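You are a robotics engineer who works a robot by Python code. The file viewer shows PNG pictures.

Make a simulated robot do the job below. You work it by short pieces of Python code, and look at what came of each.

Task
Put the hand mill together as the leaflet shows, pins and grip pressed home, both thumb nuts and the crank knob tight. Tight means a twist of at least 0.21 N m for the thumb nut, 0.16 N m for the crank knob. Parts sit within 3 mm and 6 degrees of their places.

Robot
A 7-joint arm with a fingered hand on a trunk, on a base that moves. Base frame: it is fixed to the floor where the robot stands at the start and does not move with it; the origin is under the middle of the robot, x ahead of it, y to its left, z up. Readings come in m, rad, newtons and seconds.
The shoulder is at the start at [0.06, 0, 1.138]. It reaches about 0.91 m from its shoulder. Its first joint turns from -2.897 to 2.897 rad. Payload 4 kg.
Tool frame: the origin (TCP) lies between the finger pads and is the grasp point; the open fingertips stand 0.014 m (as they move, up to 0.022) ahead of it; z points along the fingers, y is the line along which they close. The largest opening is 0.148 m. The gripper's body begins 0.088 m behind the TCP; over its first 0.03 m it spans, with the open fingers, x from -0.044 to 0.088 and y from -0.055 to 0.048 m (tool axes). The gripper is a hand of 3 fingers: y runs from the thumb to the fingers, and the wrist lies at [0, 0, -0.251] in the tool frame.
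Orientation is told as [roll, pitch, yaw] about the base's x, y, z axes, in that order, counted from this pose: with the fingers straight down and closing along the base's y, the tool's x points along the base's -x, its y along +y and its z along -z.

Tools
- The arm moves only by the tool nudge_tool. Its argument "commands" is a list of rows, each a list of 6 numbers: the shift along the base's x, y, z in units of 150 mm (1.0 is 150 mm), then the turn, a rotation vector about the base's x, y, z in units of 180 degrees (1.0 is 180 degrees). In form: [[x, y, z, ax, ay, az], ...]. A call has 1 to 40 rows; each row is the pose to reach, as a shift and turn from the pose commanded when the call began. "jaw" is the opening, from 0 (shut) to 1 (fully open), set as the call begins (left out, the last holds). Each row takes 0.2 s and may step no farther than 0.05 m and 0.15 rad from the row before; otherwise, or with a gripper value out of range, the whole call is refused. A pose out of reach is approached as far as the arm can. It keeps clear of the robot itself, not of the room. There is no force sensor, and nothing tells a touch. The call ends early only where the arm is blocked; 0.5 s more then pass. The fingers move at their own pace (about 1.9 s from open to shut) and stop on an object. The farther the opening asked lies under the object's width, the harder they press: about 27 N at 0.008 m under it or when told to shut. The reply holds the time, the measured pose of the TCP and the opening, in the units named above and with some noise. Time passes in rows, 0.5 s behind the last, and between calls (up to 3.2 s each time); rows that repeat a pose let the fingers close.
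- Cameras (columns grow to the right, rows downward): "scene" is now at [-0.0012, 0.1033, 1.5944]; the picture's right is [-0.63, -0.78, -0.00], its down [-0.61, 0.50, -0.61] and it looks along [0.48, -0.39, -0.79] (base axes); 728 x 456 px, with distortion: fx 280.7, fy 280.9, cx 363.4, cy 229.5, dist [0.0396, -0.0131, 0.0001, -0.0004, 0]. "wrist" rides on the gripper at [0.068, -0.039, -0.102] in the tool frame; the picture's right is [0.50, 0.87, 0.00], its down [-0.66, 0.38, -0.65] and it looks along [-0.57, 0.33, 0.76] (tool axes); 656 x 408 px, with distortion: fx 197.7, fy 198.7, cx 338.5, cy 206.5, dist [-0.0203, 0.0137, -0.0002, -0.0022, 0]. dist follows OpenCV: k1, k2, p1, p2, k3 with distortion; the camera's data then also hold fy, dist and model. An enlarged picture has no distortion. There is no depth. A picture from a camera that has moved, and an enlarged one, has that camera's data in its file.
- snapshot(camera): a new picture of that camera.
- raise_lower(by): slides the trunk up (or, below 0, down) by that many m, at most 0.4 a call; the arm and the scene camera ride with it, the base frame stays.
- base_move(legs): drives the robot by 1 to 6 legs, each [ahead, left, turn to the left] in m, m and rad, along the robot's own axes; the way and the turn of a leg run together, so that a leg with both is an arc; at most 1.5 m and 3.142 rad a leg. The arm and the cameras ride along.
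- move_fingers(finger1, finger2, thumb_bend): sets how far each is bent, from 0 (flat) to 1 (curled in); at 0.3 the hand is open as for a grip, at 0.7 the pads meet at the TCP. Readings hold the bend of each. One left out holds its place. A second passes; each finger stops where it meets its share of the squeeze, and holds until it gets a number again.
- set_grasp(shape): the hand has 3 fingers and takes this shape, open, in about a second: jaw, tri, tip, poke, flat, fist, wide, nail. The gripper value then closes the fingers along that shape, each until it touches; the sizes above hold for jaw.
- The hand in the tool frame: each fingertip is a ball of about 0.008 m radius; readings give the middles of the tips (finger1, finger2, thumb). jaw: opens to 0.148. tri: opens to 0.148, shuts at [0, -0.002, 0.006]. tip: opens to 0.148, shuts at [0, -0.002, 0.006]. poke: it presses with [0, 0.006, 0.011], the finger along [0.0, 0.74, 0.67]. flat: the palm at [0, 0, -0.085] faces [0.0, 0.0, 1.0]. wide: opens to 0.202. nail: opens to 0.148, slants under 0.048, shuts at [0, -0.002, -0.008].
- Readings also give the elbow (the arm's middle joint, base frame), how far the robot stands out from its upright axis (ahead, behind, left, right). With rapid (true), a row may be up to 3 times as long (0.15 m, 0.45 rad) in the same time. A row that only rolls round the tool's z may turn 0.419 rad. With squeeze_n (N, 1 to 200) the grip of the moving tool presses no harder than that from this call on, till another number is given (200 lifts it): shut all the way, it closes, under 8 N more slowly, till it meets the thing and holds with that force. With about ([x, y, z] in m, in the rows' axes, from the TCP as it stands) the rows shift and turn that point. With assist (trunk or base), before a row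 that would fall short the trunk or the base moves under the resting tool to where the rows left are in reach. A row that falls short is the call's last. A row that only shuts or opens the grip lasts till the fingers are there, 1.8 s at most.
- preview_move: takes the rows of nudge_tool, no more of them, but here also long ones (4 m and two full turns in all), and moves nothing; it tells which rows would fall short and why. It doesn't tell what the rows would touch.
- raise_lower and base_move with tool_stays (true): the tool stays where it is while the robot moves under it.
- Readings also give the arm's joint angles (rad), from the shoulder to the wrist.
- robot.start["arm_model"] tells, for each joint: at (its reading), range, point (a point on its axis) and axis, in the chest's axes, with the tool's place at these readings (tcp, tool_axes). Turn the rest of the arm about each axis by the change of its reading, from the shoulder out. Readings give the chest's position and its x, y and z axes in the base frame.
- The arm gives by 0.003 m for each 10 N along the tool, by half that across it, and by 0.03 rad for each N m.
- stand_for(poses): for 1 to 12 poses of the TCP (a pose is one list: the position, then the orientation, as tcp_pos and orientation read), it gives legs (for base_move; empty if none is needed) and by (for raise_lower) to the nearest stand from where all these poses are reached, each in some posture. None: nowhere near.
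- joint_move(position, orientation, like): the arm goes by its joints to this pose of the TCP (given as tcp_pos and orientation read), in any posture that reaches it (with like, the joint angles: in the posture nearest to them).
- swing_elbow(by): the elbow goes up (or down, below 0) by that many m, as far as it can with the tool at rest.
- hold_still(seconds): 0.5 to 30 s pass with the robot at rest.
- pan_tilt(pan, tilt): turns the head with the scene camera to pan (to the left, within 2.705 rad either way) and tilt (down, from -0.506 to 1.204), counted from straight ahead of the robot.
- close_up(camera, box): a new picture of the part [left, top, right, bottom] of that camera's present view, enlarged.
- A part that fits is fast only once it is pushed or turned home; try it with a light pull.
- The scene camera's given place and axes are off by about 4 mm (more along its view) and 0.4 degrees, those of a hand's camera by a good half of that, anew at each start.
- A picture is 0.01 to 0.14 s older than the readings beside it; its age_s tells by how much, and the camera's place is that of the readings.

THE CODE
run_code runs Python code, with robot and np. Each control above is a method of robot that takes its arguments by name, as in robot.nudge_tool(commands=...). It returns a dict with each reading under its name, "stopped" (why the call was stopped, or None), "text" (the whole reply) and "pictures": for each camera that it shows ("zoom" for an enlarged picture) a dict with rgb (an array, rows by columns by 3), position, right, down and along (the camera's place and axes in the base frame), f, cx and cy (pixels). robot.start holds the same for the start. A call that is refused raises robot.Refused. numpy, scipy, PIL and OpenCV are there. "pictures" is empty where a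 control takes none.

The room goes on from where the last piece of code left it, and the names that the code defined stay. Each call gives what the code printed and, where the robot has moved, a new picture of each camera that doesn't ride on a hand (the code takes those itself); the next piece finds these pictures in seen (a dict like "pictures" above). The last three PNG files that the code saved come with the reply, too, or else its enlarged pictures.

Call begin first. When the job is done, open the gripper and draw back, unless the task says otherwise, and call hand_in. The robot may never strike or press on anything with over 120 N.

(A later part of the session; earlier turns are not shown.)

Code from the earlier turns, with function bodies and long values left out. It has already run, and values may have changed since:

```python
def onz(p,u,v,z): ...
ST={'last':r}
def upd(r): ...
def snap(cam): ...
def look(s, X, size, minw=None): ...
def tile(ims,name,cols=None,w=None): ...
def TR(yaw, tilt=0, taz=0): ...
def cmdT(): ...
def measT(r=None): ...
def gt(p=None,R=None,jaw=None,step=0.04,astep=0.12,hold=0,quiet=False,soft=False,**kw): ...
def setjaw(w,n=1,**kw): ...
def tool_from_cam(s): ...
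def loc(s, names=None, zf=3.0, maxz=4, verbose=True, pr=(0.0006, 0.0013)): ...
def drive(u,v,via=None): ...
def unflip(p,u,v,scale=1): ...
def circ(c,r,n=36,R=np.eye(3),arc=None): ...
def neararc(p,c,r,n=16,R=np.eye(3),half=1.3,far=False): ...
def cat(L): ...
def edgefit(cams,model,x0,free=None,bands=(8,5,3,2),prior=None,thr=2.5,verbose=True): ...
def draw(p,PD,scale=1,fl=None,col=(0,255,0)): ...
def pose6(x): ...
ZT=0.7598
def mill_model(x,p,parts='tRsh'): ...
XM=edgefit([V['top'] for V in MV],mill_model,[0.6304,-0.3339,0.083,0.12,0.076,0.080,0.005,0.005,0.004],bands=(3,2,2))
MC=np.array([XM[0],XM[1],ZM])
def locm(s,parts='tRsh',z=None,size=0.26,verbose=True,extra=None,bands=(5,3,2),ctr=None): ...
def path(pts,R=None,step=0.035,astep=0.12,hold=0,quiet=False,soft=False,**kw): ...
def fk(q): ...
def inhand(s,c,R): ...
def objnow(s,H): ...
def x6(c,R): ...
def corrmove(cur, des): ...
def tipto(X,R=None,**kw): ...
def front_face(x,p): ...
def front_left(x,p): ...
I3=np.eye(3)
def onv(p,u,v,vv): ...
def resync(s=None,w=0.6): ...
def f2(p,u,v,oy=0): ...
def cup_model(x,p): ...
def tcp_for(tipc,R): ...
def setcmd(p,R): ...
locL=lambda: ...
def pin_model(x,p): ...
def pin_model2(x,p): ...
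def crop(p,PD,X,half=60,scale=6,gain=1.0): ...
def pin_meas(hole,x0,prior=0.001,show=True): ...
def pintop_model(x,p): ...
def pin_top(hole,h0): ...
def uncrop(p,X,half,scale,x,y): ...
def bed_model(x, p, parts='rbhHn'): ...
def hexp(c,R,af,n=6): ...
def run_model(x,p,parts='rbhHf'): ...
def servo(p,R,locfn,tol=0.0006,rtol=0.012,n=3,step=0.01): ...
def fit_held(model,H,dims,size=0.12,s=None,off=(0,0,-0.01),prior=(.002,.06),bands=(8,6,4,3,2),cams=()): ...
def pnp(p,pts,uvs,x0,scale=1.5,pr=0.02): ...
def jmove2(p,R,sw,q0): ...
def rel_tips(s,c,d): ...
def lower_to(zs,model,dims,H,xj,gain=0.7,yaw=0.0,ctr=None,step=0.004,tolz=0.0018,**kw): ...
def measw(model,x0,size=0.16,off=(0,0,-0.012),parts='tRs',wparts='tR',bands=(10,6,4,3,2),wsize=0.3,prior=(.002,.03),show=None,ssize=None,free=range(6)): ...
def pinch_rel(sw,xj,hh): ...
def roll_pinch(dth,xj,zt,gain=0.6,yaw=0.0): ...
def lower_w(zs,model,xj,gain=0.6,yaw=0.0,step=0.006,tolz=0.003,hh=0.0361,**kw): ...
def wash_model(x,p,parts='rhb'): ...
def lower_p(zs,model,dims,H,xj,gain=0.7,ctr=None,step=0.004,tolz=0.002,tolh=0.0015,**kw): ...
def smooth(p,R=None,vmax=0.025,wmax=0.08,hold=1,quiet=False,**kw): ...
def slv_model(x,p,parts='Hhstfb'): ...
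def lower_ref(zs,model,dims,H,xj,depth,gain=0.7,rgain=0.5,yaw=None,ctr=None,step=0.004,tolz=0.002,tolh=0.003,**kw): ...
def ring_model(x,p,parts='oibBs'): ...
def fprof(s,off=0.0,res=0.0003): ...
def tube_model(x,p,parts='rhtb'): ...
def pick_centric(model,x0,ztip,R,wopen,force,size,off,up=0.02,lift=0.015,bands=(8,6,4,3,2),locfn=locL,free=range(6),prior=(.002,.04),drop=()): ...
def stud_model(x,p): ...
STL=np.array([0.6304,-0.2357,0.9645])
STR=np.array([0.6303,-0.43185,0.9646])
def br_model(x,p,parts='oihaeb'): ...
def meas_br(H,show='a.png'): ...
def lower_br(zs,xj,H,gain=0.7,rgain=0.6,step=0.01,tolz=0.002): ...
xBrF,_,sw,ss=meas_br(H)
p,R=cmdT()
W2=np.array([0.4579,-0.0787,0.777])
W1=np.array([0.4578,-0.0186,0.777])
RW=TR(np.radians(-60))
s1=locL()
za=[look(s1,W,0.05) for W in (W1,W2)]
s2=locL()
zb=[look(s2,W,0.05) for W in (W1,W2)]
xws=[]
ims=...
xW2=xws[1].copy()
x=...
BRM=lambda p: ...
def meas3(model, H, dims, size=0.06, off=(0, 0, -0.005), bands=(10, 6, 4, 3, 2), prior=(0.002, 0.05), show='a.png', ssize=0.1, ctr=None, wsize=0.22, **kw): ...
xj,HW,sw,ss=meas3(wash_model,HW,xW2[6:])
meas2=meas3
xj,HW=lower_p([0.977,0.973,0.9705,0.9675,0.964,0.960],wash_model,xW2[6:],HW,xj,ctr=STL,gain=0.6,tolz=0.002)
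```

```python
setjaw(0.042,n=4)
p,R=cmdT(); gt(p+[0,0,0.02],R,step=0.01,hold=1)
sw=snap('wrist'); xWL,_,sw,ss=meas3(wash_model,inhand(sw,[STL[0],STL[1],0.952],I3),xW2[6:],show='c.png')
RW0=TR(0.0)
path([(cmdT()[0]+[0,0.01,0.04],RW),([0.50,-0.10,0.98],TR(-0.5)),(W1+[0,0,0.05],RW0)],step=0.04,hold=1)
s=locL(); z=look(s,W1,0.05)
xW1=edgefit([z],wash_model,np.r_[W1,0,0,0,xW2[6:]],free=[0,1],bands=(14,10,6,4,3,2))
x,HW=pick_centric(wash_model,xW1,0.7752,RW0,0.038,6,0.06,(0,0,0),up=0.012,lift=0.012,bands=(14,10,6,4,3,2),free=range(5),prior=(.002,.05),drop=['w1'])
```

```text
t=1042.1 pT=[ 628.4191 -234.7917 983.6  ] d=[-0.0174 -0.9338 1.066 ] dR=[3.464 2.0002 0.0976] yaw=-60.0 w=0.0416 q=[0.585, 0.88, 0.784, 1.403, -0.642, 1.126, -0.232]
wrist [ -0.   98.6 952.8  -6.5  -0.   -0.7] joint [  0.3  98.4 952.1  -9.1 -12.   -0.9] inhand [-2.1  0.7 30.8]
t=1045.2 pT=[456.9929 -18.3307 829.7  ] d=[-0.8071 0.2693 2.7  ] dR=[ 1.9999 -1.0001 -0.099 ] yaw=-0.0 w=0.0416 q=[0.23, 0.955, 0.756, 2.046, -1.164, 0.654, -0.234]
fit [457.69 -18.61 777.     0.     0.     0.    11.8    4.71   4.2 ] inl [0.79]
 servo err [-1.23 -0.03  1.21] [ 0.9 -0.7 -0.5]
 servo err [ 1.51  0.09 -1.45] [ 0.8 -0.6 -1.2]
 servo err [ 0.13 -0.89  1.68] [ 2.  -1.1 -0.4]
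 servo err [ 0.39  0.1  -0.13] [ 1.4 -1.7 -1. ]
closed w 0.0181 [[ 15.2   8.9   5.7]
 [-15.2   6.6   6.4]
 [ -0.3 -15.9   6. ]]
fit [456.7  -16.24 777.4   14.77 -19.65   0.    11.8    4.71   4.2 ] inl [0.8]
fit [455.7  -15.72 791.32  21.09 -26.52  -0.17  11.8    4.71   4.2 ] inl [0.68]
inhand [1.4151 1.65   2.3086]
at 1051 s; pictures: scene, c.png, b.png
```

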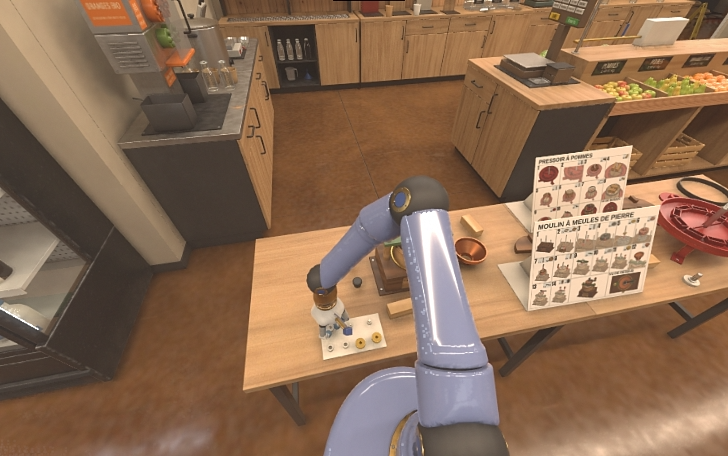

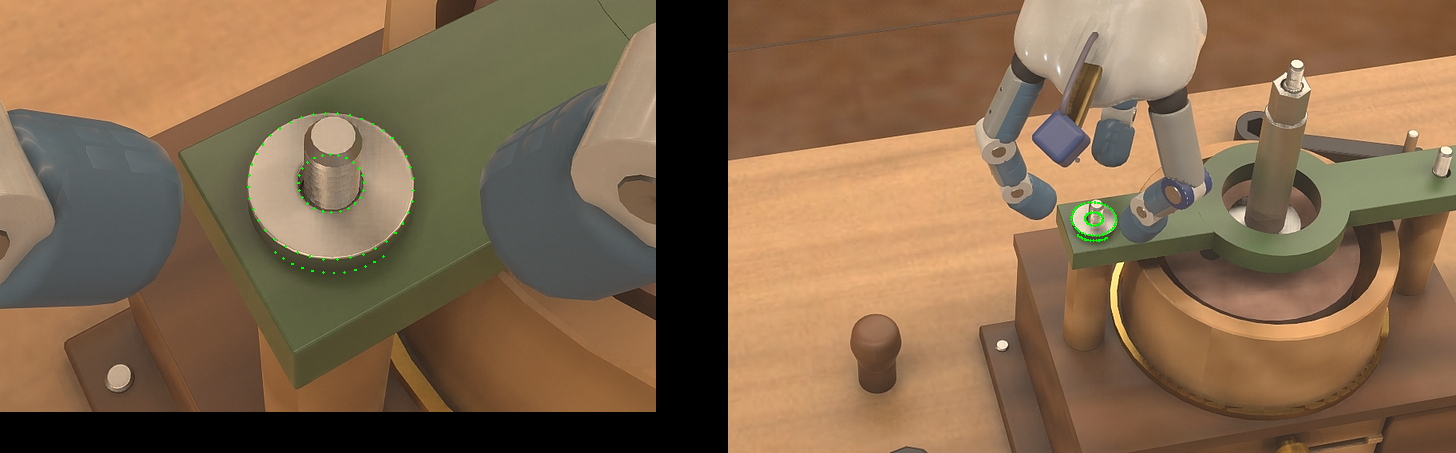

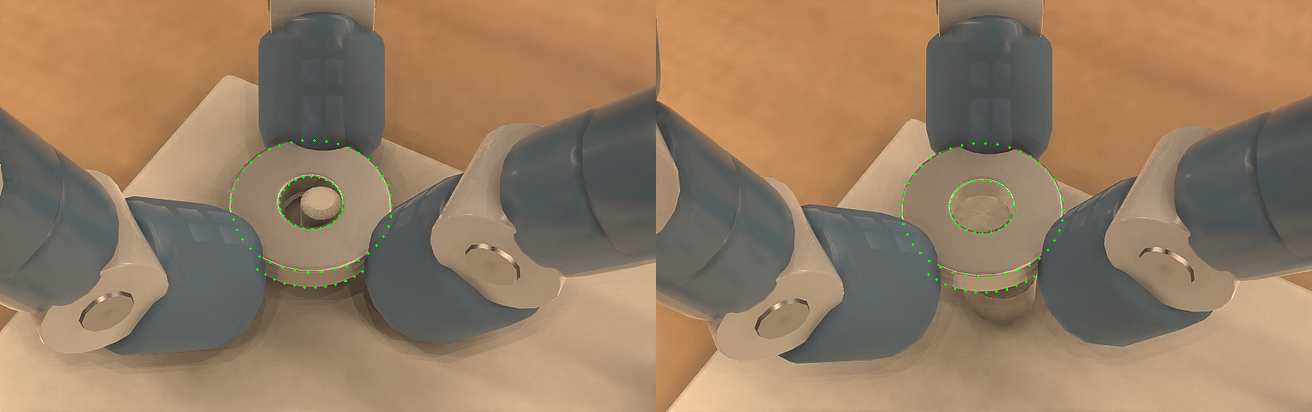

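```python
path([(cmdT()[0]+[0,0,0.1],RW0),([0.47,-0.15,1.02],RW0)],step=0.035)
drive(0.06,-0.31)
path([([0.51,-0.432,1.0],RW0),([STR[0],STR[1],0.99],RW0)],step=0.035,hold=1)
xj,HW,sw,ss=meas3(wash_model,HW,xW2[6:])
xj,HW=lower_p([0.977,0.973,0.9705,0.9675,0.964,0.961],wash_model,xW2[6:],HW,xj,ctr=STR,gain=0.6,tolz=0.0022)
```

```text
t=1052.9 pT=[ 467.2854 -146.709 1019.7  ] d=[-2.7146 3.291 -0.3  ] dR=[ 3.9998 -3.0002 -0.094 ] yaw=-0.0 w=0.0185 q=[0.939, 0.583, 1.246, 2.082, -0.681, 0.97, -0.895]
robot [ 0.0587 -0.3108  1.1541] head 0.0018860455903333406 None t=1054.6 pT=[ 497.3069 -287.1925 1020.6  ] d=[0. 0. 0.] dR=[0. 0. 0.] yaw=0.2 w=0.0187 q=[0.939, 0.581, 1.246, 2.082, -0.679, 0.972, -0.895]
t=1057.6 pT=[ 631.434 -432.8172 988.4  ] d=[ 1.134 -0.9672 -1.6  ] dR=[0.998 1.0019 3.8995] yaw=0.2 w=0.0178 q=[0.853, 0.932, 1.018, 1.503, -0.829, 1.18, -1.262]
wrist [ -0.7 -96.8 984.   -6.3   1.1   3. ] joint [ -0.9 -96.9 984.3  -7.1   6.2   1.8] inhand [-0.4  2.5  3.7]
wrist [  1.  -96.8 976.   -4.5   8.8   3.1] joint [  0.9 -96.9 976.1  -7.1  10.9   3. ] inhand [-0.3  2.4  3.6]
   want 977.0 d [ 1.9  0.4 -2.9] off [1.1 1.1]
wrist [  1.2 -97.7 973.9  -3.1   3.5   2.5] joint [  0.8 -98.  974.6  -4.9  18.5   3.8] inhand [-0.4  2.5  3.7]
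   want 973.0 d [ 1.4 -1.1 -0.5] off [0.9 0.1]
wrist [  0.7 -97.8 969.8  -1.6   5.3   1.7] joint [  0.6 -97.9 969.9  -2.6   8.3   1.7] inhand [-0.4  2.5  3.7]
   want 970.5 d [ 0.4 -0.4 -1.5] off [0.8 0.2]
wrist [ -0.4 -97.1 967.6  -1.8   4.8   1.1] joint [ -0.4 -97.1 967.6  -2.6   4.2   0.8] inhand [-0.4  2.5  3.7]
   want 967.5 d [ 1.5  0.8 -1.3] off [-0.2  1. ]
wrist [ -0.3 -97.1 961.4 -71.5 -15.8   5.4] joint [  -0.5  -96.7  961.2 -110.5  -82.9    5.6] inhand [-0.7  2.4  5.3]
   want 964.0 d [-0.3  1.8 -2. ] off [-0.3  1.3]
STOP
at 1061 s; pictures: scene, a.png
```

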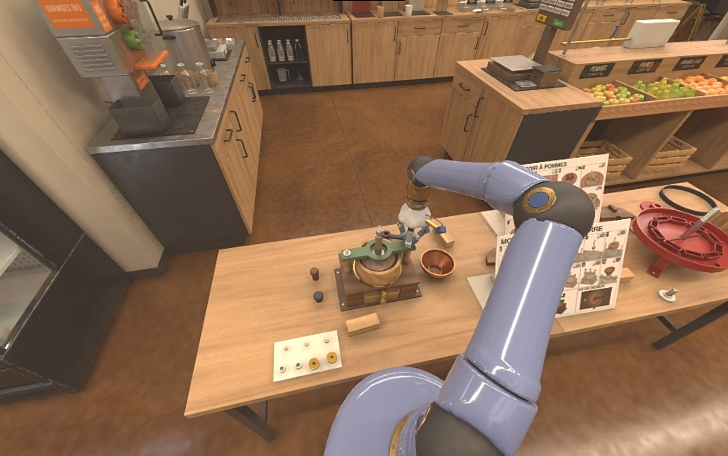

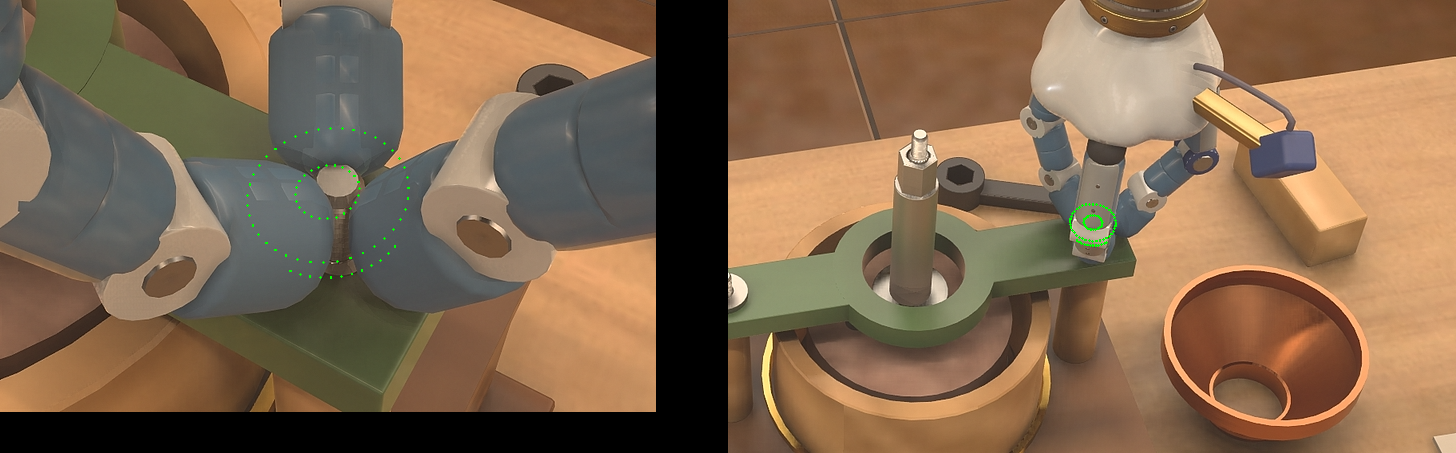

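```python
setjaw(0.042,n=5)
p,R=cmdT(); gt(p+[0,0,0.02],R,step=0.01,hold=1)
sw=snap('wrist'); xWR,_,sw,ss=meas3(wash_model,inhand(sw,[STR[0],STR[1],0.952],I3),xW2[6:],show='c.png')
```

```text
t=1064.0 pT=[ 629.0856 -432.9745 987.8  ] d=[-0.0699 0.9132 -1.6547] dR=[-0.998 -1.0019 3.8995] yaw=0.2 w=0.042 q=[0.848, 0.929, 1.009, 1.501, -0.822, 1.176, -1.267]
wrist [  0.9 -97.1 948.4 -32.4 -27.3  -0.4] joint [ -0.2 -97.8 950.3  92.9  53.3  -1.1] inhand [-1.6  1.6 38.9]
at 1064 s; pictures: scene, c.png
```

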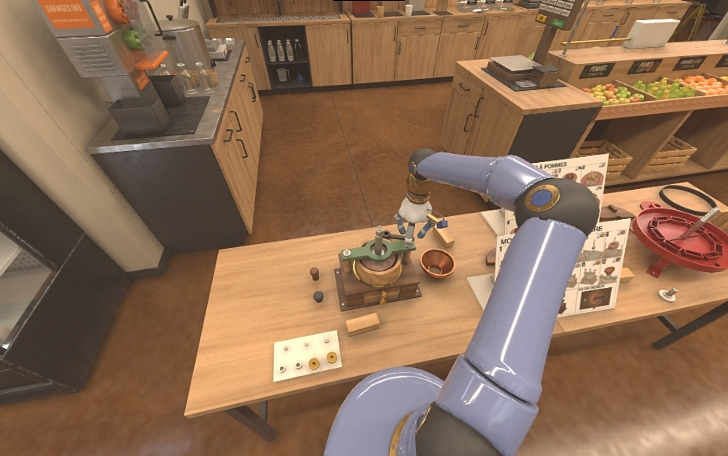

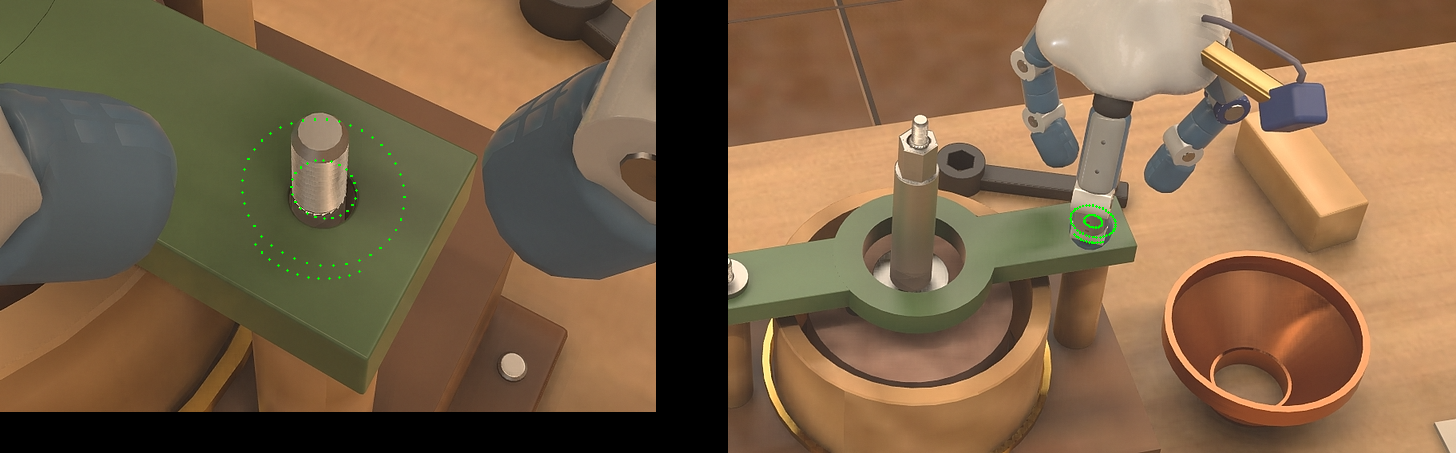

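```python
p,R=cmdT(); gt(p+[0,0,0.14],R,step=0.03,hold=1,jaw=1.0)
sw=snap('wrist'); ss=snap('scene')
z1=look(ss,[0.62,-0.40,0.82],0.42); z2=look(ss,[0.45,-0.45,0.76],0.42)
z3=look(sw,[0.63,-0.34,0.9],0.25); z4=look(sw,[0.68,-0.52,0.78],0.35)
tile([z1,z2,draw(z3,np.zeros((0,3))),draw(z4,np.zeros((0,3)))],'a.png',cols=2)
draw(sw,np.zeros((0,3)),2).save('b.png')
```

```text
t=1065.6 pT=[ 631.3398 -433.573 1128.4  ] d=[ 2.1843 0.3147 -1.0547] dR=[0.998 1.0019 3.8995] yaw=0.2 w=0.1482 q=[0.852, 0.785, 1.127, 1.281, -0.695, 1.482, -1.37]
at 1066 s; pictures: scene, a.png, b.png
```

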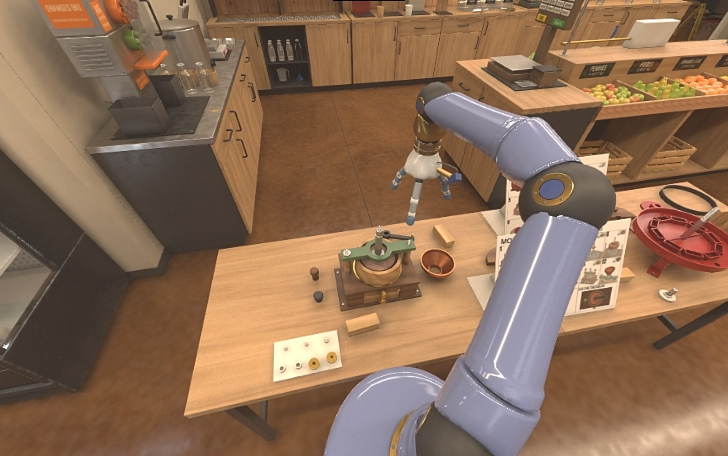

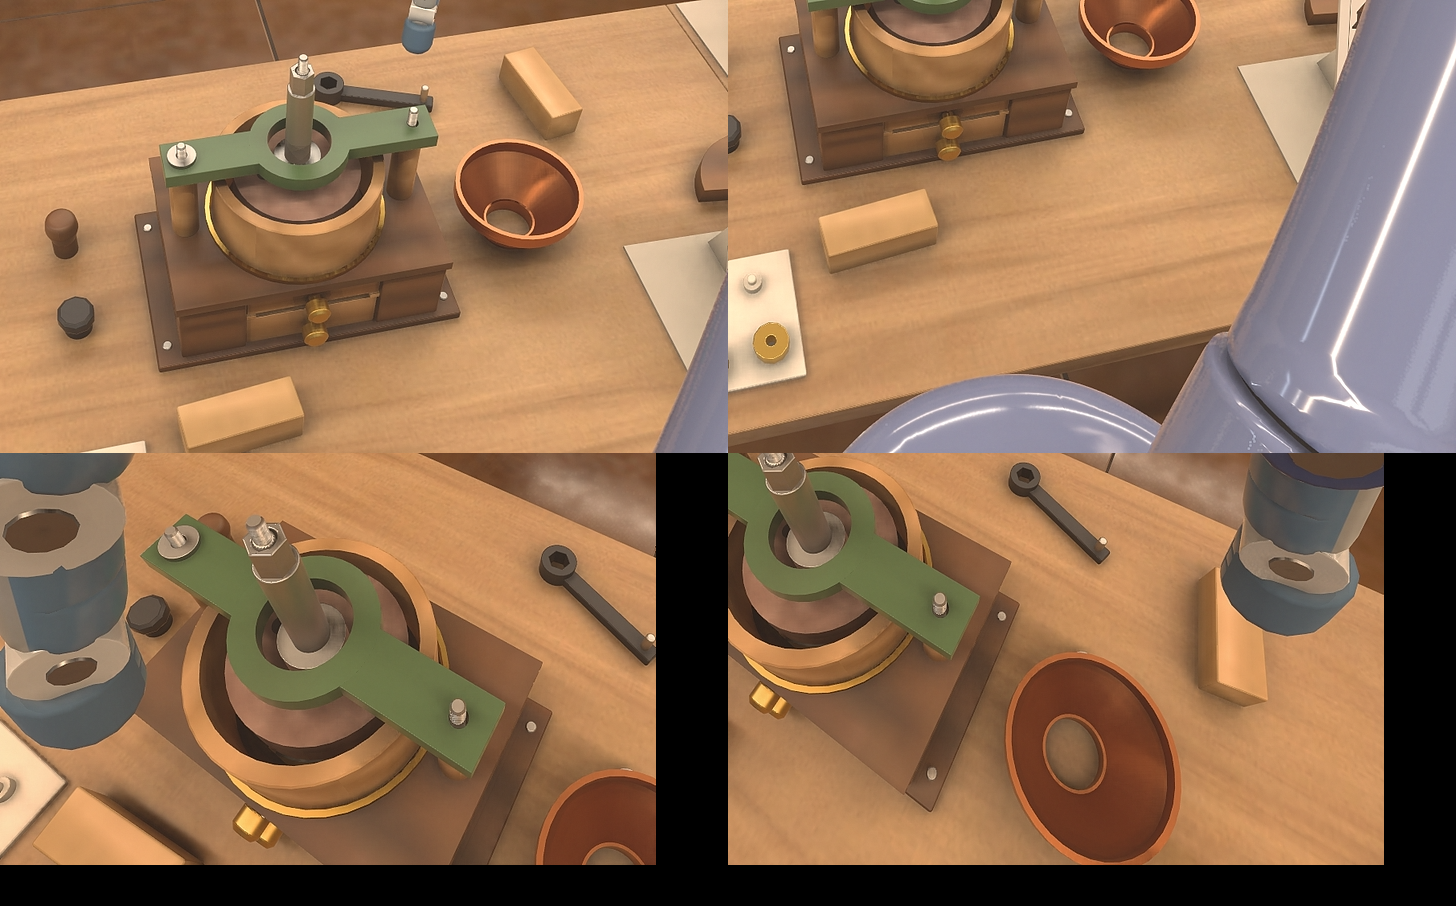

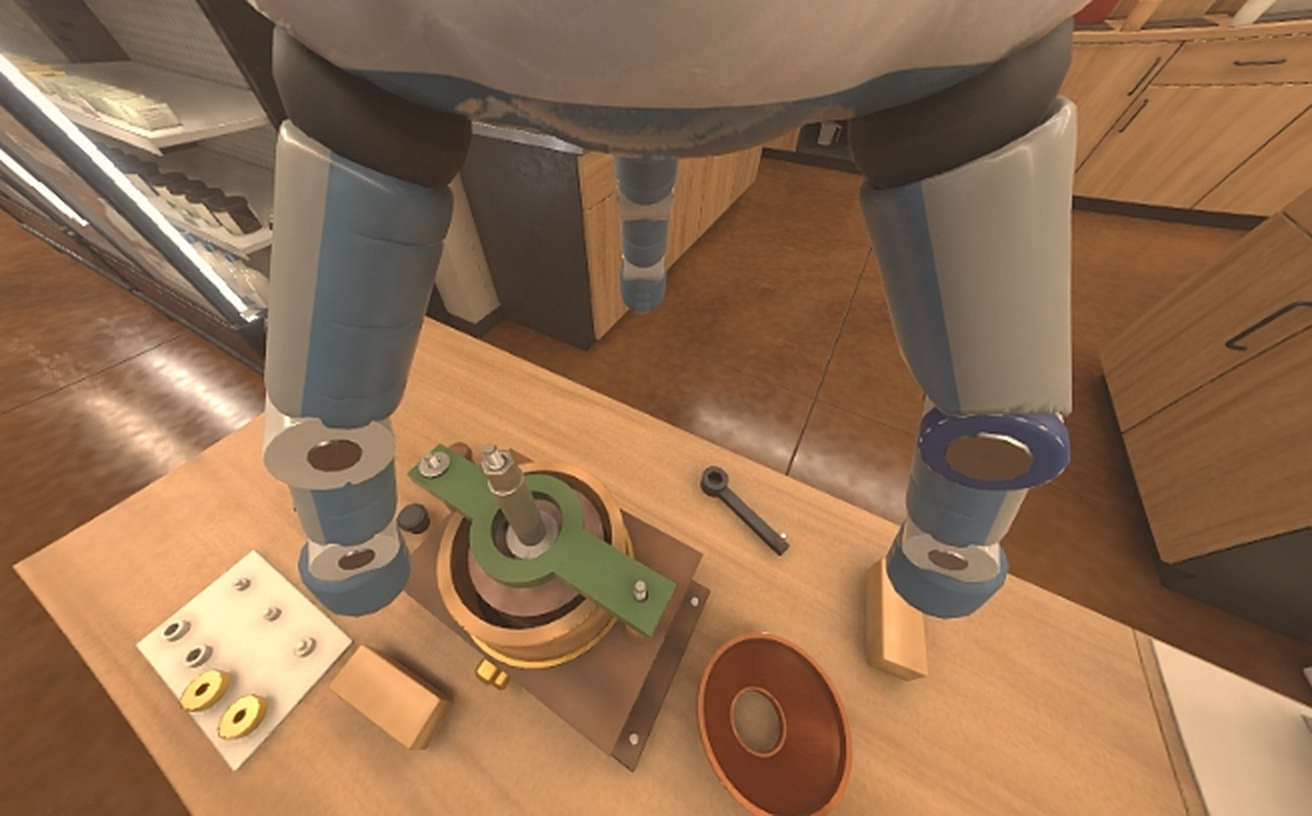

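```python
print(onz(z4,*unflip(z4,1082-728,652-453,1),0.762))
gt([0.66,-0.50,1.10],TR(np.radians(-30)),step=0.04)
drive(0.17,-0.36)
gt([0.76,-0.53,0.98],TR(np.radians(-30)),step=0.04,hold=1)
sw=locL(); ss=loc(snap('scene'),verbose=False)
z1=look(sw,[0.70,-0.54,0.76],0.22); z2=look(ss,[0.70,-0.54,0.76],0.25)
tile([draw(z1,np.zeros((0,3))),z2,draw(sw,np.zeros((0,3)))],'a.png',cols=2)
```

```text
[ 0.706  -0.5385  0.762 ]
t=1067.1 pT=[ 659.8323 -498.4157 1096.8  ] d=[-0.1677 1.5843 -3.2  ] dR=[ 2.0043 3.4616 -2.5012] yaw=-30.1 w=0.1482 q=[0.777, 0.885, 0.942, 1.066, -0.677, 1.482, -1.03]
robot [ 0.1721 -0.3594  1.1533] head 0.0025179245447517484 None t=1069.0 pT=[ 772.1871 -548.7411 1097.6  ] d=[0. 0. 0.] dR=[0. 0. 0.] yaw=-30.0 w=0.1482 q=[0.78, 0.881, 0.944, 1.072, -0.677, 1.478, -1.031]
t=1070.2 pT=[ 761.1122 -526.2289 975.5  ] d=[ 1.1122 3.7711 -4.5  ] dR=[0.9996 1.7323 0.4988] yaw=-30.0 w=0.1482 q=[0.803, 0.96, 0.876, 1.354, -0.752, 1.173, -0.897]
at 1070 s; pictures: scene, a.png
```

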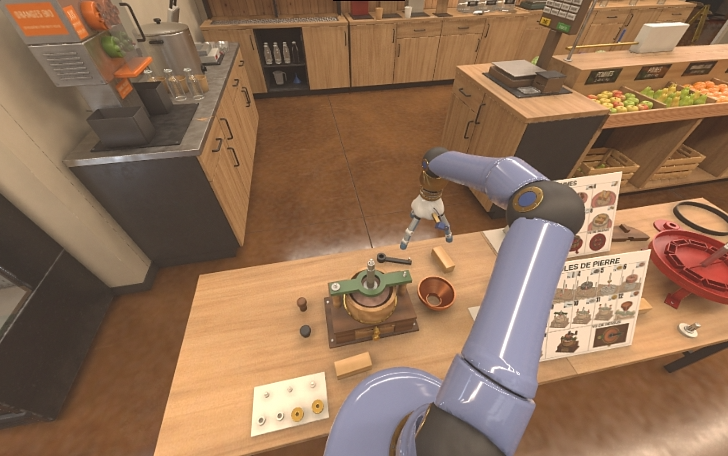

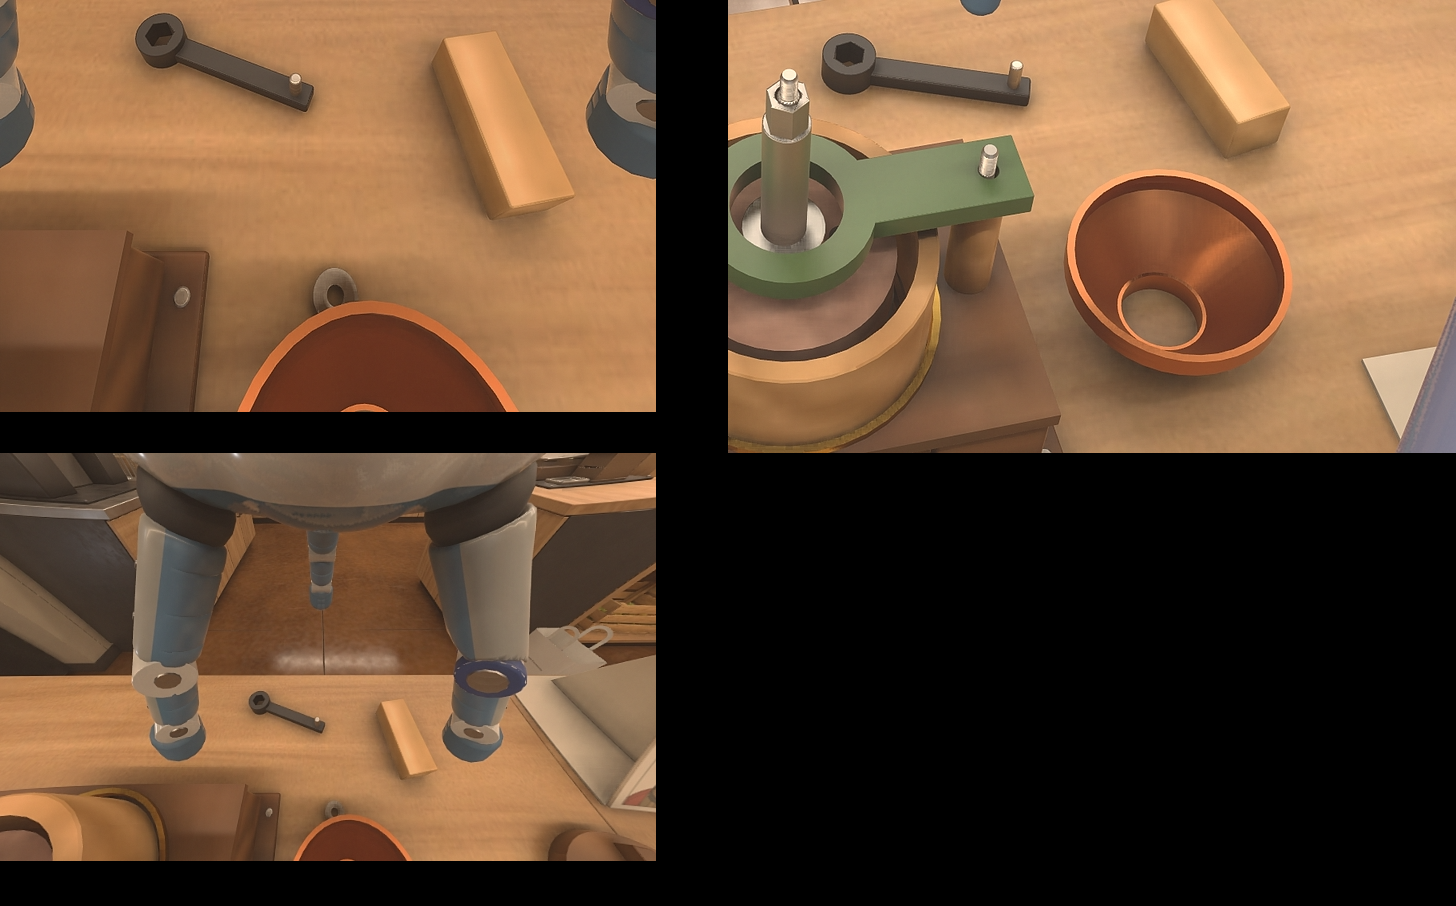

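```python
xWT=edgefit([z1],lambda x,p:cat([circ(x[:3],0.0047,20),circ(x[:3],0.0118,24,I3,(-2.0,2.0))]),onz(z1,*unflip(z1,335,293,1),0.7638),free=[0,1],bands=(6,4,3,2))
def hop_model(x,p,parts='oibn'):
    c,R=pose6(x);ro,ri,hb,rn,dn=x[6:11];a=R[:,2];L=[]
    if 'o' in parts: L.append(circ(c,ro,56,R))
    if 'i' in parts: L.append(circ(c,ri,48,R))
    d=p['position']-c
    if 'b' in parts and np.linalg.norm(np.cross(d,a))>1.25*ro: L.append(neararc(p,c-a*hb,ro,12,R,0.55))
    if 'n' in parts: L.append(neararc(p,c-a*dn,rn,16,R,1.3,far=True))
    return cat(L)
HO=np.array([0.632,-0.553,0.826]); RH=TR(np.radians(-60))
gt(HO+[0.0,0,0.13],RH,step=0.04)
gt(HO+[0,0,0.07],RH,step=0.03,hold=1)
s2=locL(); z2=look(s2,HO-[0,0,0.02],0.17)
ss=loc(snap('scene'),verbose=False); zs=look(ss,HO-[0,0,0.02],0.17)
x0=np.r_[HO,0,0,0,0.059,0.055,0.01,0.022,0.066]
xH=edgefit([z2,zs],lambda x,p:hop_model(x,p,'oi'),x0,free=[0,1,2,6,7],bands=(10,8,6,4,3,2))
tile([draw(z,hop_model(xH,z)) for z in (z2,zs)],'a.png')
```

```text
fit [ 696.11 -543.32  763.8 ] inl [0.91]
t=1071.7 pT=[ 633.4683 -549.5276 955.3  ] d=[ 1.4683 3.4724 -0.7  ] dR=[-0.1065 -5.83  -2.8949] yaw=-60.2 w=0.1482 q=[1.065, 0.693, 0.81, 1.885, -0.66, 0.848, -0.433]
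t=1072.4 pT=[ 631.9181 -550.2871 895.2  ] d=[-0.0819 2.7129 -0.8  ] dR=[0.866 0.5  0.0976] yaw=-60.0 w=0.1482 q=[0.984, 0.799, 0.695, 1.897, -0.756, 0.73, -0.365]
fit [ 632.03 -553.58  825.54    0.      0.      0.     59.29   55.24   10.     22.     66.  ] inl [1.0, 0.64]
at 1072 s; pictures: scene, a.png
```

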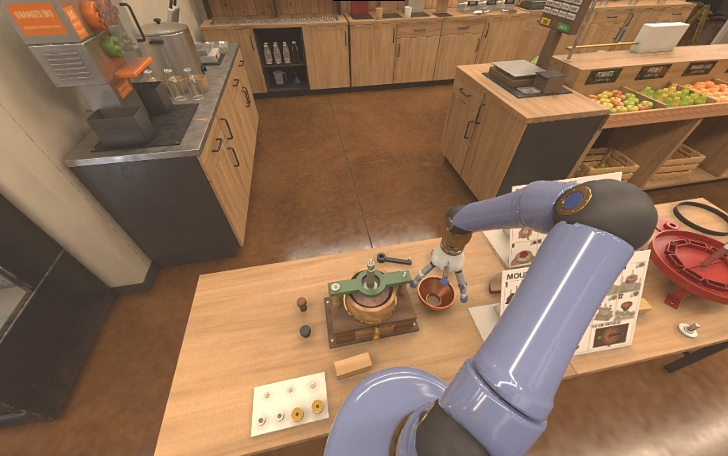

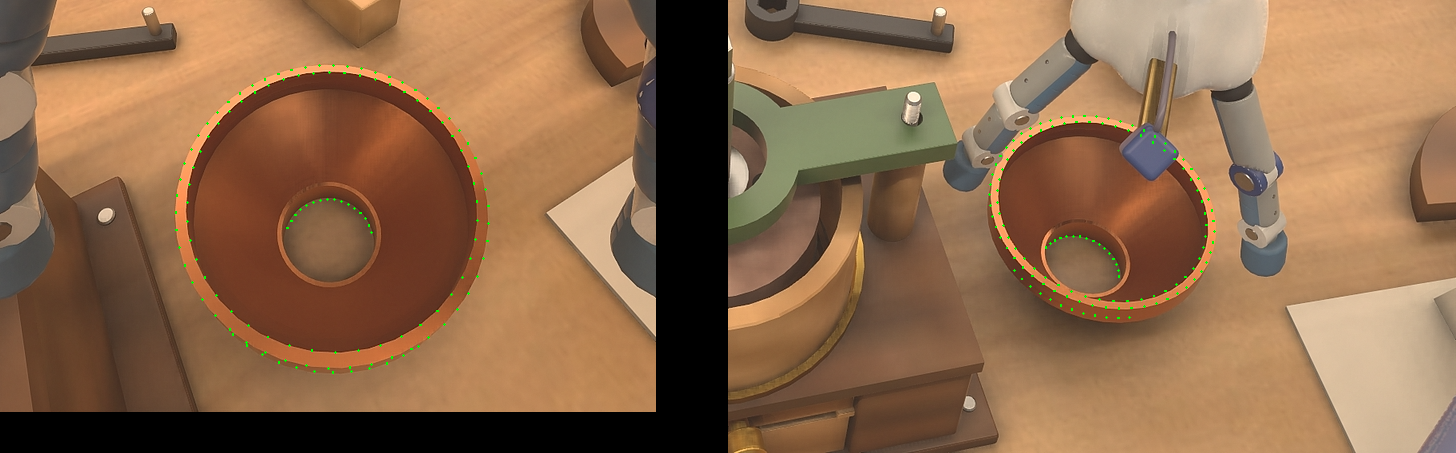

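```python
xH[8]=0.012
RH=TR(0.0)
gt(HO+[0,0,0.10],step=0.03,jaw=0.134/0.148,quiet=True)
gt(HO+[0,0,0.10],RH,astep=0.15,quiet=True)
hopm=lambda x,p:hop_model(x,p,'oin')
x,HH=pick_centric(hopm,xH,0.8255-0.009,RH,0.134,20,0.17,(0,0,-0.01),up=0.03,lift=0.012,bands=(10,6,4,3,2),free=range(5),prior=(.002,.04))
print(ST['last']['fingertips'])
```

```text
servo err [-2.17  0.36  1.03] [ 2.9 -1.7  3.1]
 servo err [-0.3   0.81 -1.57] [1.7 2.  2.2]
 servo err [ 2.78  1.09 -0.95] [4.8 0.6 1.4]
 servo err [-1.85 -0.25  0.95] [ 2.5 -0.7  0.8]
 servo err [0.36 0.19 0.57] [4.3 0.1 2.3]
closed w 0.1132 [[ 54.3  30.7   6. ]
 [-54.3  32.2   5.6]
 [ -0.4 -63.7   6. ]]
fit [ 632.45 -552.41  826.61    2.86   -2.98    0.     59.29   55.24   12.     22.     66.  ] inl [0.95]
fit [ 629.89 -552.39  839.97    9.97   -2.81    0.02   59.29   55.24   12.     22.     66.  ] inl [0.96]
inhand [ 0.0828  0.3749 -3.0856]
[[0.055, 0.0311, 0.0063], [-0.0548, 0.0306, 0.0058], [0.0005, -0.0637, 0.0076]]
at 1082 s; pictures: scene, b.png
```

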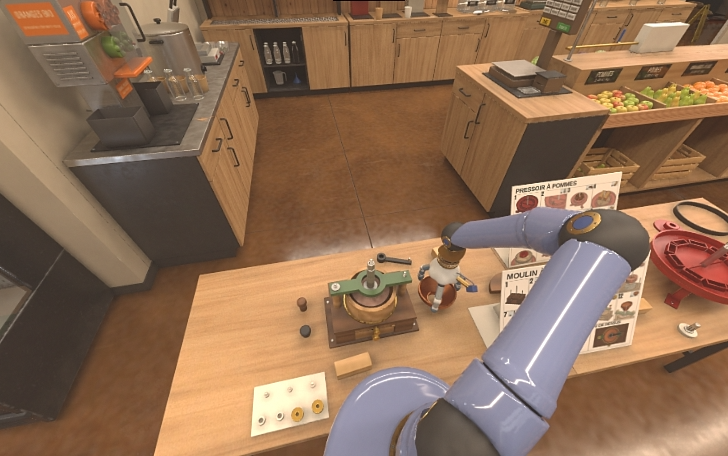

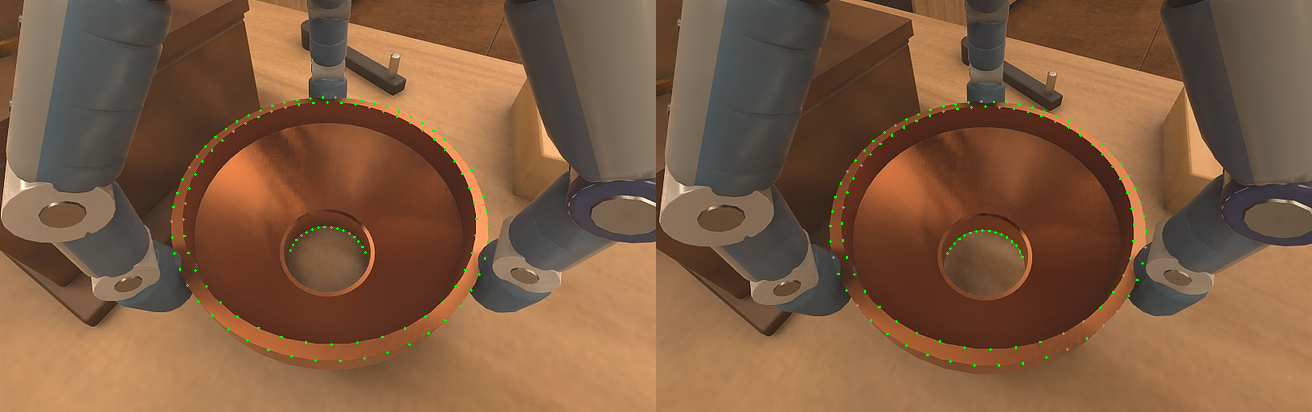

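```python
p,R=cmdT(); smooth([p[0]+0.01,p[1],0.93],R,quiet=True,hold=0)
smooth([0.80,-0.54,0.95],R,vmax=0.035,quiet=True,hold=0)
HPK=np.array([0.812,-0.20,0.8258])
smooth([HPK[0],HPK[1],0.95],R,vmax=0.035,quiet=True,hold=0)
smooth([HPK[0],HPK[1],0.835],R,vmax=0.025)
s=locL(); x,s,z,HH=fit_held(hopm,HH,xH[6:],size=0.17,s=s,off=(0,0,-0.01)); print(HH[0]*1000)
p,R=cmdT(); gt(p+[0,0,0.8262-x[2]-0.001],R,step=0.003,hold=2)
s=locL(); x,s,z,HH=fit_held(hopm,HH,xH[6:],size=0.17,s=s,off=(0,0,-0.01)); print(HH[0]*1000)
tile([draw(z,hopm(x,z))],'a.png')
```

```text
t=1091.4 pT=[ 811.5574 -201.1016 833.9  ] d=[-0.4426 -1.1016 -1.1  ] dR=[3.   0.0043 2.9  ] yaw=0.2 w=0.111 q=[0.115, 1.321, 0.831, 1.065, -0.929, 1.1, -0.876]
fit [ 811.56 -200.37  836.28    4.24   -3.19   -1.49   59.29   55.24   12.     22.     66.  ] inl [0.92]
[ 0.0186  0.0223 -3.0535]
t=1093.1 pT=[ 812.9617 -202.3616 823.4  ] d=[ 0.9617 -2.3616 -0.522 ] dR=[1.   0.0014 2.9  ] yaw=0.2 w=0.1113 q=[0.108, 1.342, 0.82, 1.051, -0.932, 1.089, -0.881]
fit [ 811.83 -200.48  825.5     1.26   -4.66    0.97   59.29   55.24   12.     22.     66.  ] inl [0.93]
[ 0.1741  0.2702 -3.0374]
at 1093 s; pictures: scene, a.png
```

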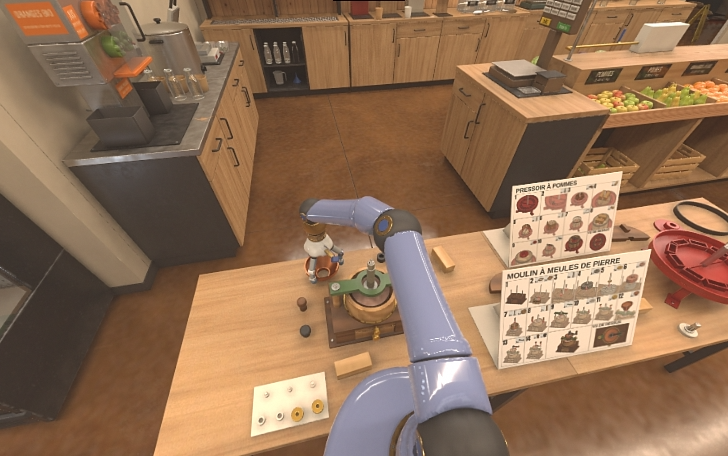

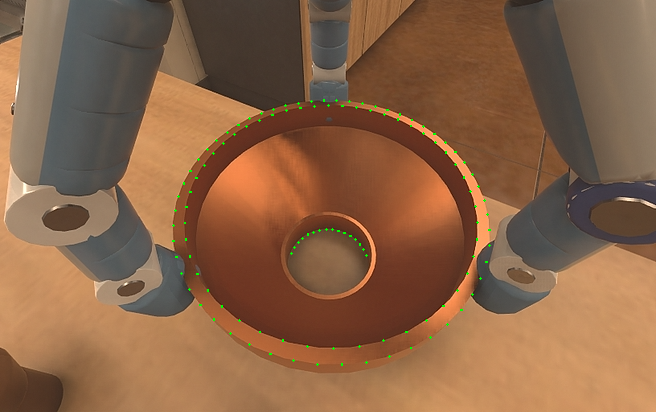

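```python
setjaw(0.14,n=4)
p,R=cmdT(); gt(p+[0,0,0.05],R,step=0.015,hold=1)
s=locL(); z=look(s,x[:3]-[0,0,0.01],0.17); xHP=edgefit([z],hopm,np.r_[x[:2],0.8256,0,0,0,xH[6:]],free=[0,1],bands=(6,4,3,2))
WT=np.array([0.6961,-0.5433,0.7638])
path([([0.812,-0.20,0.97],RH),([0.80,-0.54,0.97],RH),(WT+[0,0,0.17],RH)],step=0.04)
r=upd(robot.set_grasp(shape='nail')); print(r['fingertips'])
for w in (0.06,0.048,0.040,0.034,0.028,0.024,0.02,0.012):
    r=setjaw(w,n=4,squeeze_n=5); print(w,r['grip_width'],(np.array(r['fingertips'])*1000).round(1).tolist())
r=setjaw(0.034,n=4)
s=snap('wrist'); tile([fprof(s,0.008),draw(s,np.zeros((0,3)))],'a.png')
```

```text
t=1096.2 pT=[ 812.3982 -202.212  872.8  ] d=[ 0.3982 -2.212 -1.122 ] dR=[3.   0.0043 2.9  ] yaw=0.2 w=0.1407 q=[0.134, 1.251, 0.864, 1.089, -0.906, 1.155, -0.88]
fit [ 810.89 -200.7   825.6     0.      0.      0.     59.29   55.24   12.     22.     66.  ] inl [0.45]
t=1099.6 pT=[ 694.8682 -544.0933 934.5  ] d=[-1.2318 -0.7933 0.7  ] dR=[ 0.9998 -4.   -0.098 ] yaw=-0.0 w=0.1407 q=[1.018, 0.948, 0.962, 1.66, -0.89, 1.025, -1.326]
[[0.0707, 0.0415, 0.0058], [-0.0707, 0.0416, 0.0061], [0.0006, -0.0816, 0.0057]]
0.06 0.059 [[33.2, 18.8, -1.2], [-33.1, 18.8, -0.8], [0.5, -38.4, -0.1]]
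0.048 0.0484 [[26.6, 16.0, -8.1], [-27.3, 17.0, -7.9], [0.1, -31.8, -8.6]]
0.04 0.0397 [[24.3, 13.8, -8.1], [-23.9, 13.8, -7.6], [0.1, -28.3, -8.0]]
0.034 0.0335 [[22.2, 12.5, -8.5], [-21.5, 11.5, -8.4], [0.2, -25.2, -7.4]]
0.028 0.0279 [[19.0, 10.9, -8.2], [-18.9, 10.5, -8.8], [-0.2, -22.1, -8.0]]
0.024 0.0241 [[17.5, 8.6, -8.6], [-17.3, 9.3, -9.0], [1.0, -19.7, -7.9]]
0.02 0.0203 [[15.2, 9.5, -7.4], [-14.8, 8.8, -8.0], [-0.1, -18.2, -7.2]]
0.012 0.0112 [[10.9, 7.5, -7.2], [-12.3, 6.6, -7.2], [-0.1, -14.5, -7.6]]
at 1114 s; pictures: scene, a.png
```

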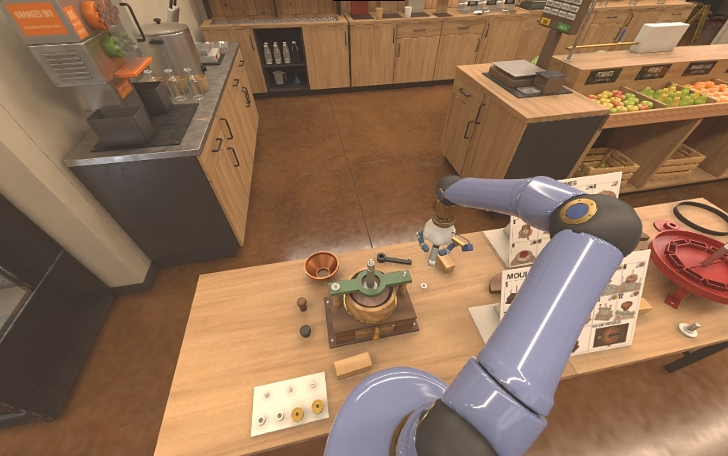

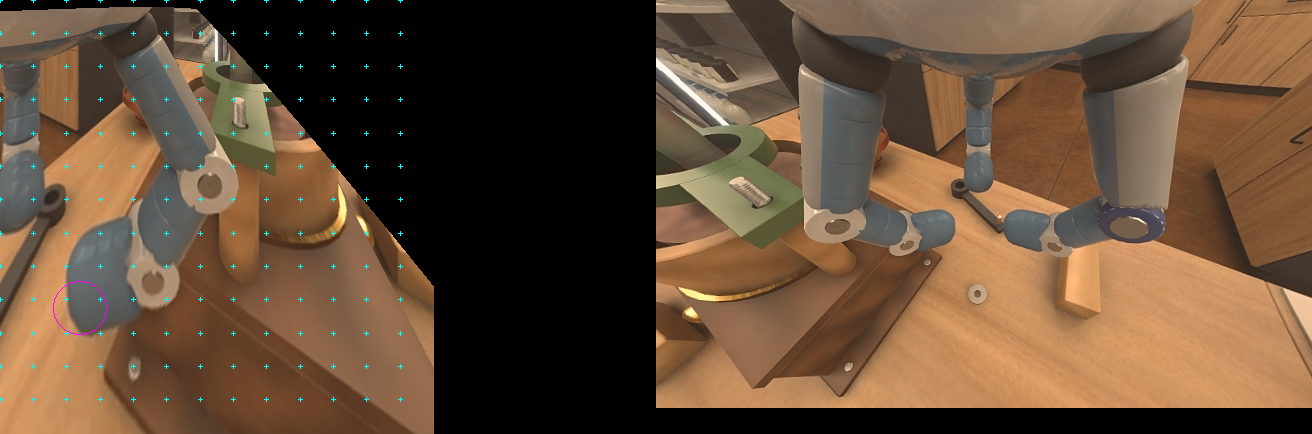

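```python
setjaw(0.036,n=3)
gt(WT+[0,0,0.08],RH,step=0.03,quiet=True)
gt(WT+[0,0,0.025],RH,step=0.02,hold=1)
def locW():
    s=locL(); return s
s=locL(); z=look(s,WT,0.06)
xWT=edgefit([z],wash_model,np.r_[WT,0,0,0,xW2[6:]],free=[0,1],bands=(14,10,6,4,3,2))
def rel_w(show=None):
    s=snap('wrist'); z=look(s,xWT[:3],0.06)
    x=edgefit([z],wash_model,xWT,free=[0,1,2],bands=(14,10,6,4,3,2),prior=[.003,.003,.001]+[1]*6,verbose=False)
    pt,Rt=tool_from_cam(s); e=pt-x[:3]
    print('tcp-washer',(e*1000).round(1),'tcp above table',round((pt[2]-ZT)*1000,1),'d',((measT()[0]-cmdT()[0])*1000).round(1),'tips z',[t[2] for t in ST['last']['fingertips']])
    if show: tile([draw(z,wash_model(x,z),1.5)],show)
    return e,pt
for h in (0.016,0.011,0.008,0.006):
    e,pt=rel_w(); p,R=cmdT(); gt([p[0]-0.7*e[0],p[1]-0.7*e[1],p[2]+ZT+h-pt[2]],R,step=0.004,hold=1,quiet=True)
e,pt=rel_w('a.png')
```

```text
t=1117.5 pT=[ 695.0604 -544.0379 790.5  ] d=[-1.0396 -0.7379 1.7  ] dR=[ 4.   -0.0002 -0.1  ] yaw=-0.0 w=0.0344 q=[0.899, 1.197, 0.754, 1.6, -1.07, 0.812, -1.237]
fit [ 695.73 -543.7   763.8     0.      0.      0.     11.8     4.71    4.2 ] inl [0.92]
tcp-washer [-1.4 -0.9 26.7] tcp above table 30.6 d [-1.  -0.7  1.7] tips z [-0.0075, -0.008, -0.0079]
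tcp-washer [ 0.2 -2.3 11.1] tcp above table 14.8 d [ 0.7 -2.5  0.2] tips z [-0.0075, -0.008, -0.0079]
tcp-washer [1.4 0.1 7.4] tcp above table 10.6 d [ 2.  -1.3  0.8] tips z [-0.0075, -0.008, -0.0079]
tcp-washer [0.2 0.1 5. ] tcp above table 9.5 d [ 1.3 -1.9  1.1] tips z [-0.0075, -0.008, -0.0079]
tcp-washer [-0.8  0.2  0.8] tcp above table 4.3 d [-0.8 -1.8 -0.2] tips z [-0.0075, -0.008, -0.0079]
at 1121 s; pictures: scene, a.png
```

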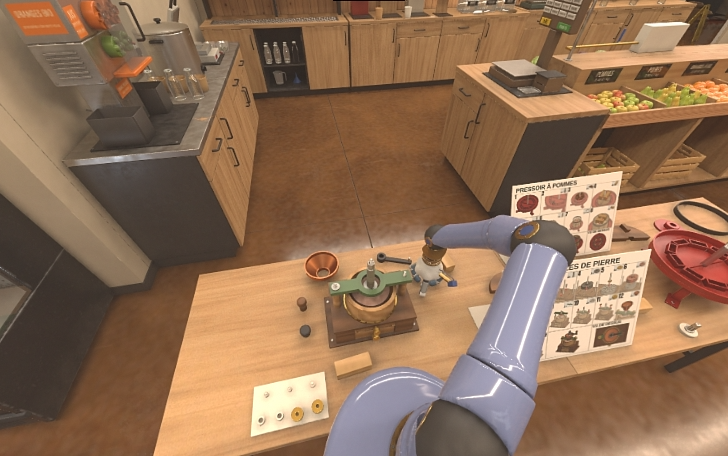

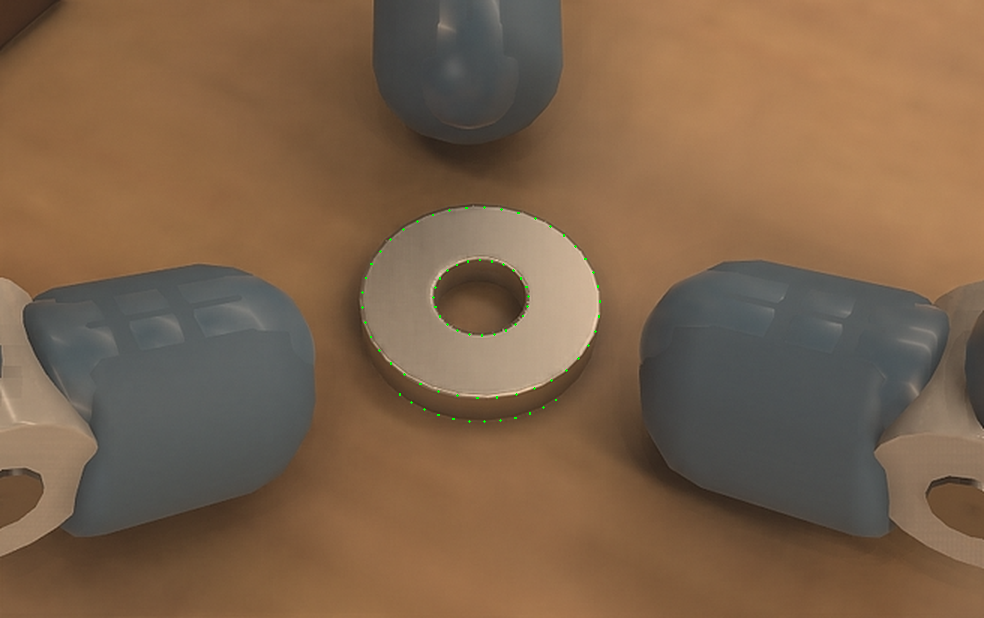

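```python
t0=np.array(ST['last']['fingertips'])
for k in range(7):
    p,R=cmdT(); gt(p-[0,0,0.0012],R,hold=1,quiet=True)
    e,pt=rel_w('a.png')
    if (abs(np.array(ST['last']['fingertips'])-t0).max(1)>1e-4).sum()>=2 or (measT()[0]-cmdT()[0])[2]>0.0022: print('contact',ST['last']['fingertips']); break
```

```text
tcp-washer [-1.   0.3 -0. ] tcp above table 4.0 d [-0.8 -1.7  0.8] tips z [-0.0075, -0.008, -0.0079]
tcp-washer [-0.9  0.3 -1.7] tcp above table 1.7 d [ 0.3 -1.6 -0. ] tips z [-0.0075, -0.008, -0.0079]
tcp-washer [-0.8  0.4 -3. ] tcp above table 1.6 d [ 0.7 -0.5  0.6] tips z [-0.0075, -0.008, -0.0079]
tcp-washer [-0.6  0.5 -4.1] tcp above table -1.0 d [ 1.4 -0.4 -0.5] tips z [-0.0075, -0.008, -0.0079]
tcp-washer [-0.5  0.1 -4.3] tcp above table -1.2 d [ 1.4 -0.9  0.4] tips z [-0.0075, -0.008, -0.0079]
tcp-washer [-0.4 -0.  -4.8] tcp above table -0.3 d [ 1.3 -1.   2.4] tips z [-0.0088, -0.009, -0.0079]
contact [[0.021, 0.0129, -0.0088], [-0.0225, 0.0127, -0.009], [-0.0005, -0.0261, -0.0079]]
at 1124 s; pictures: scene, a.png
```

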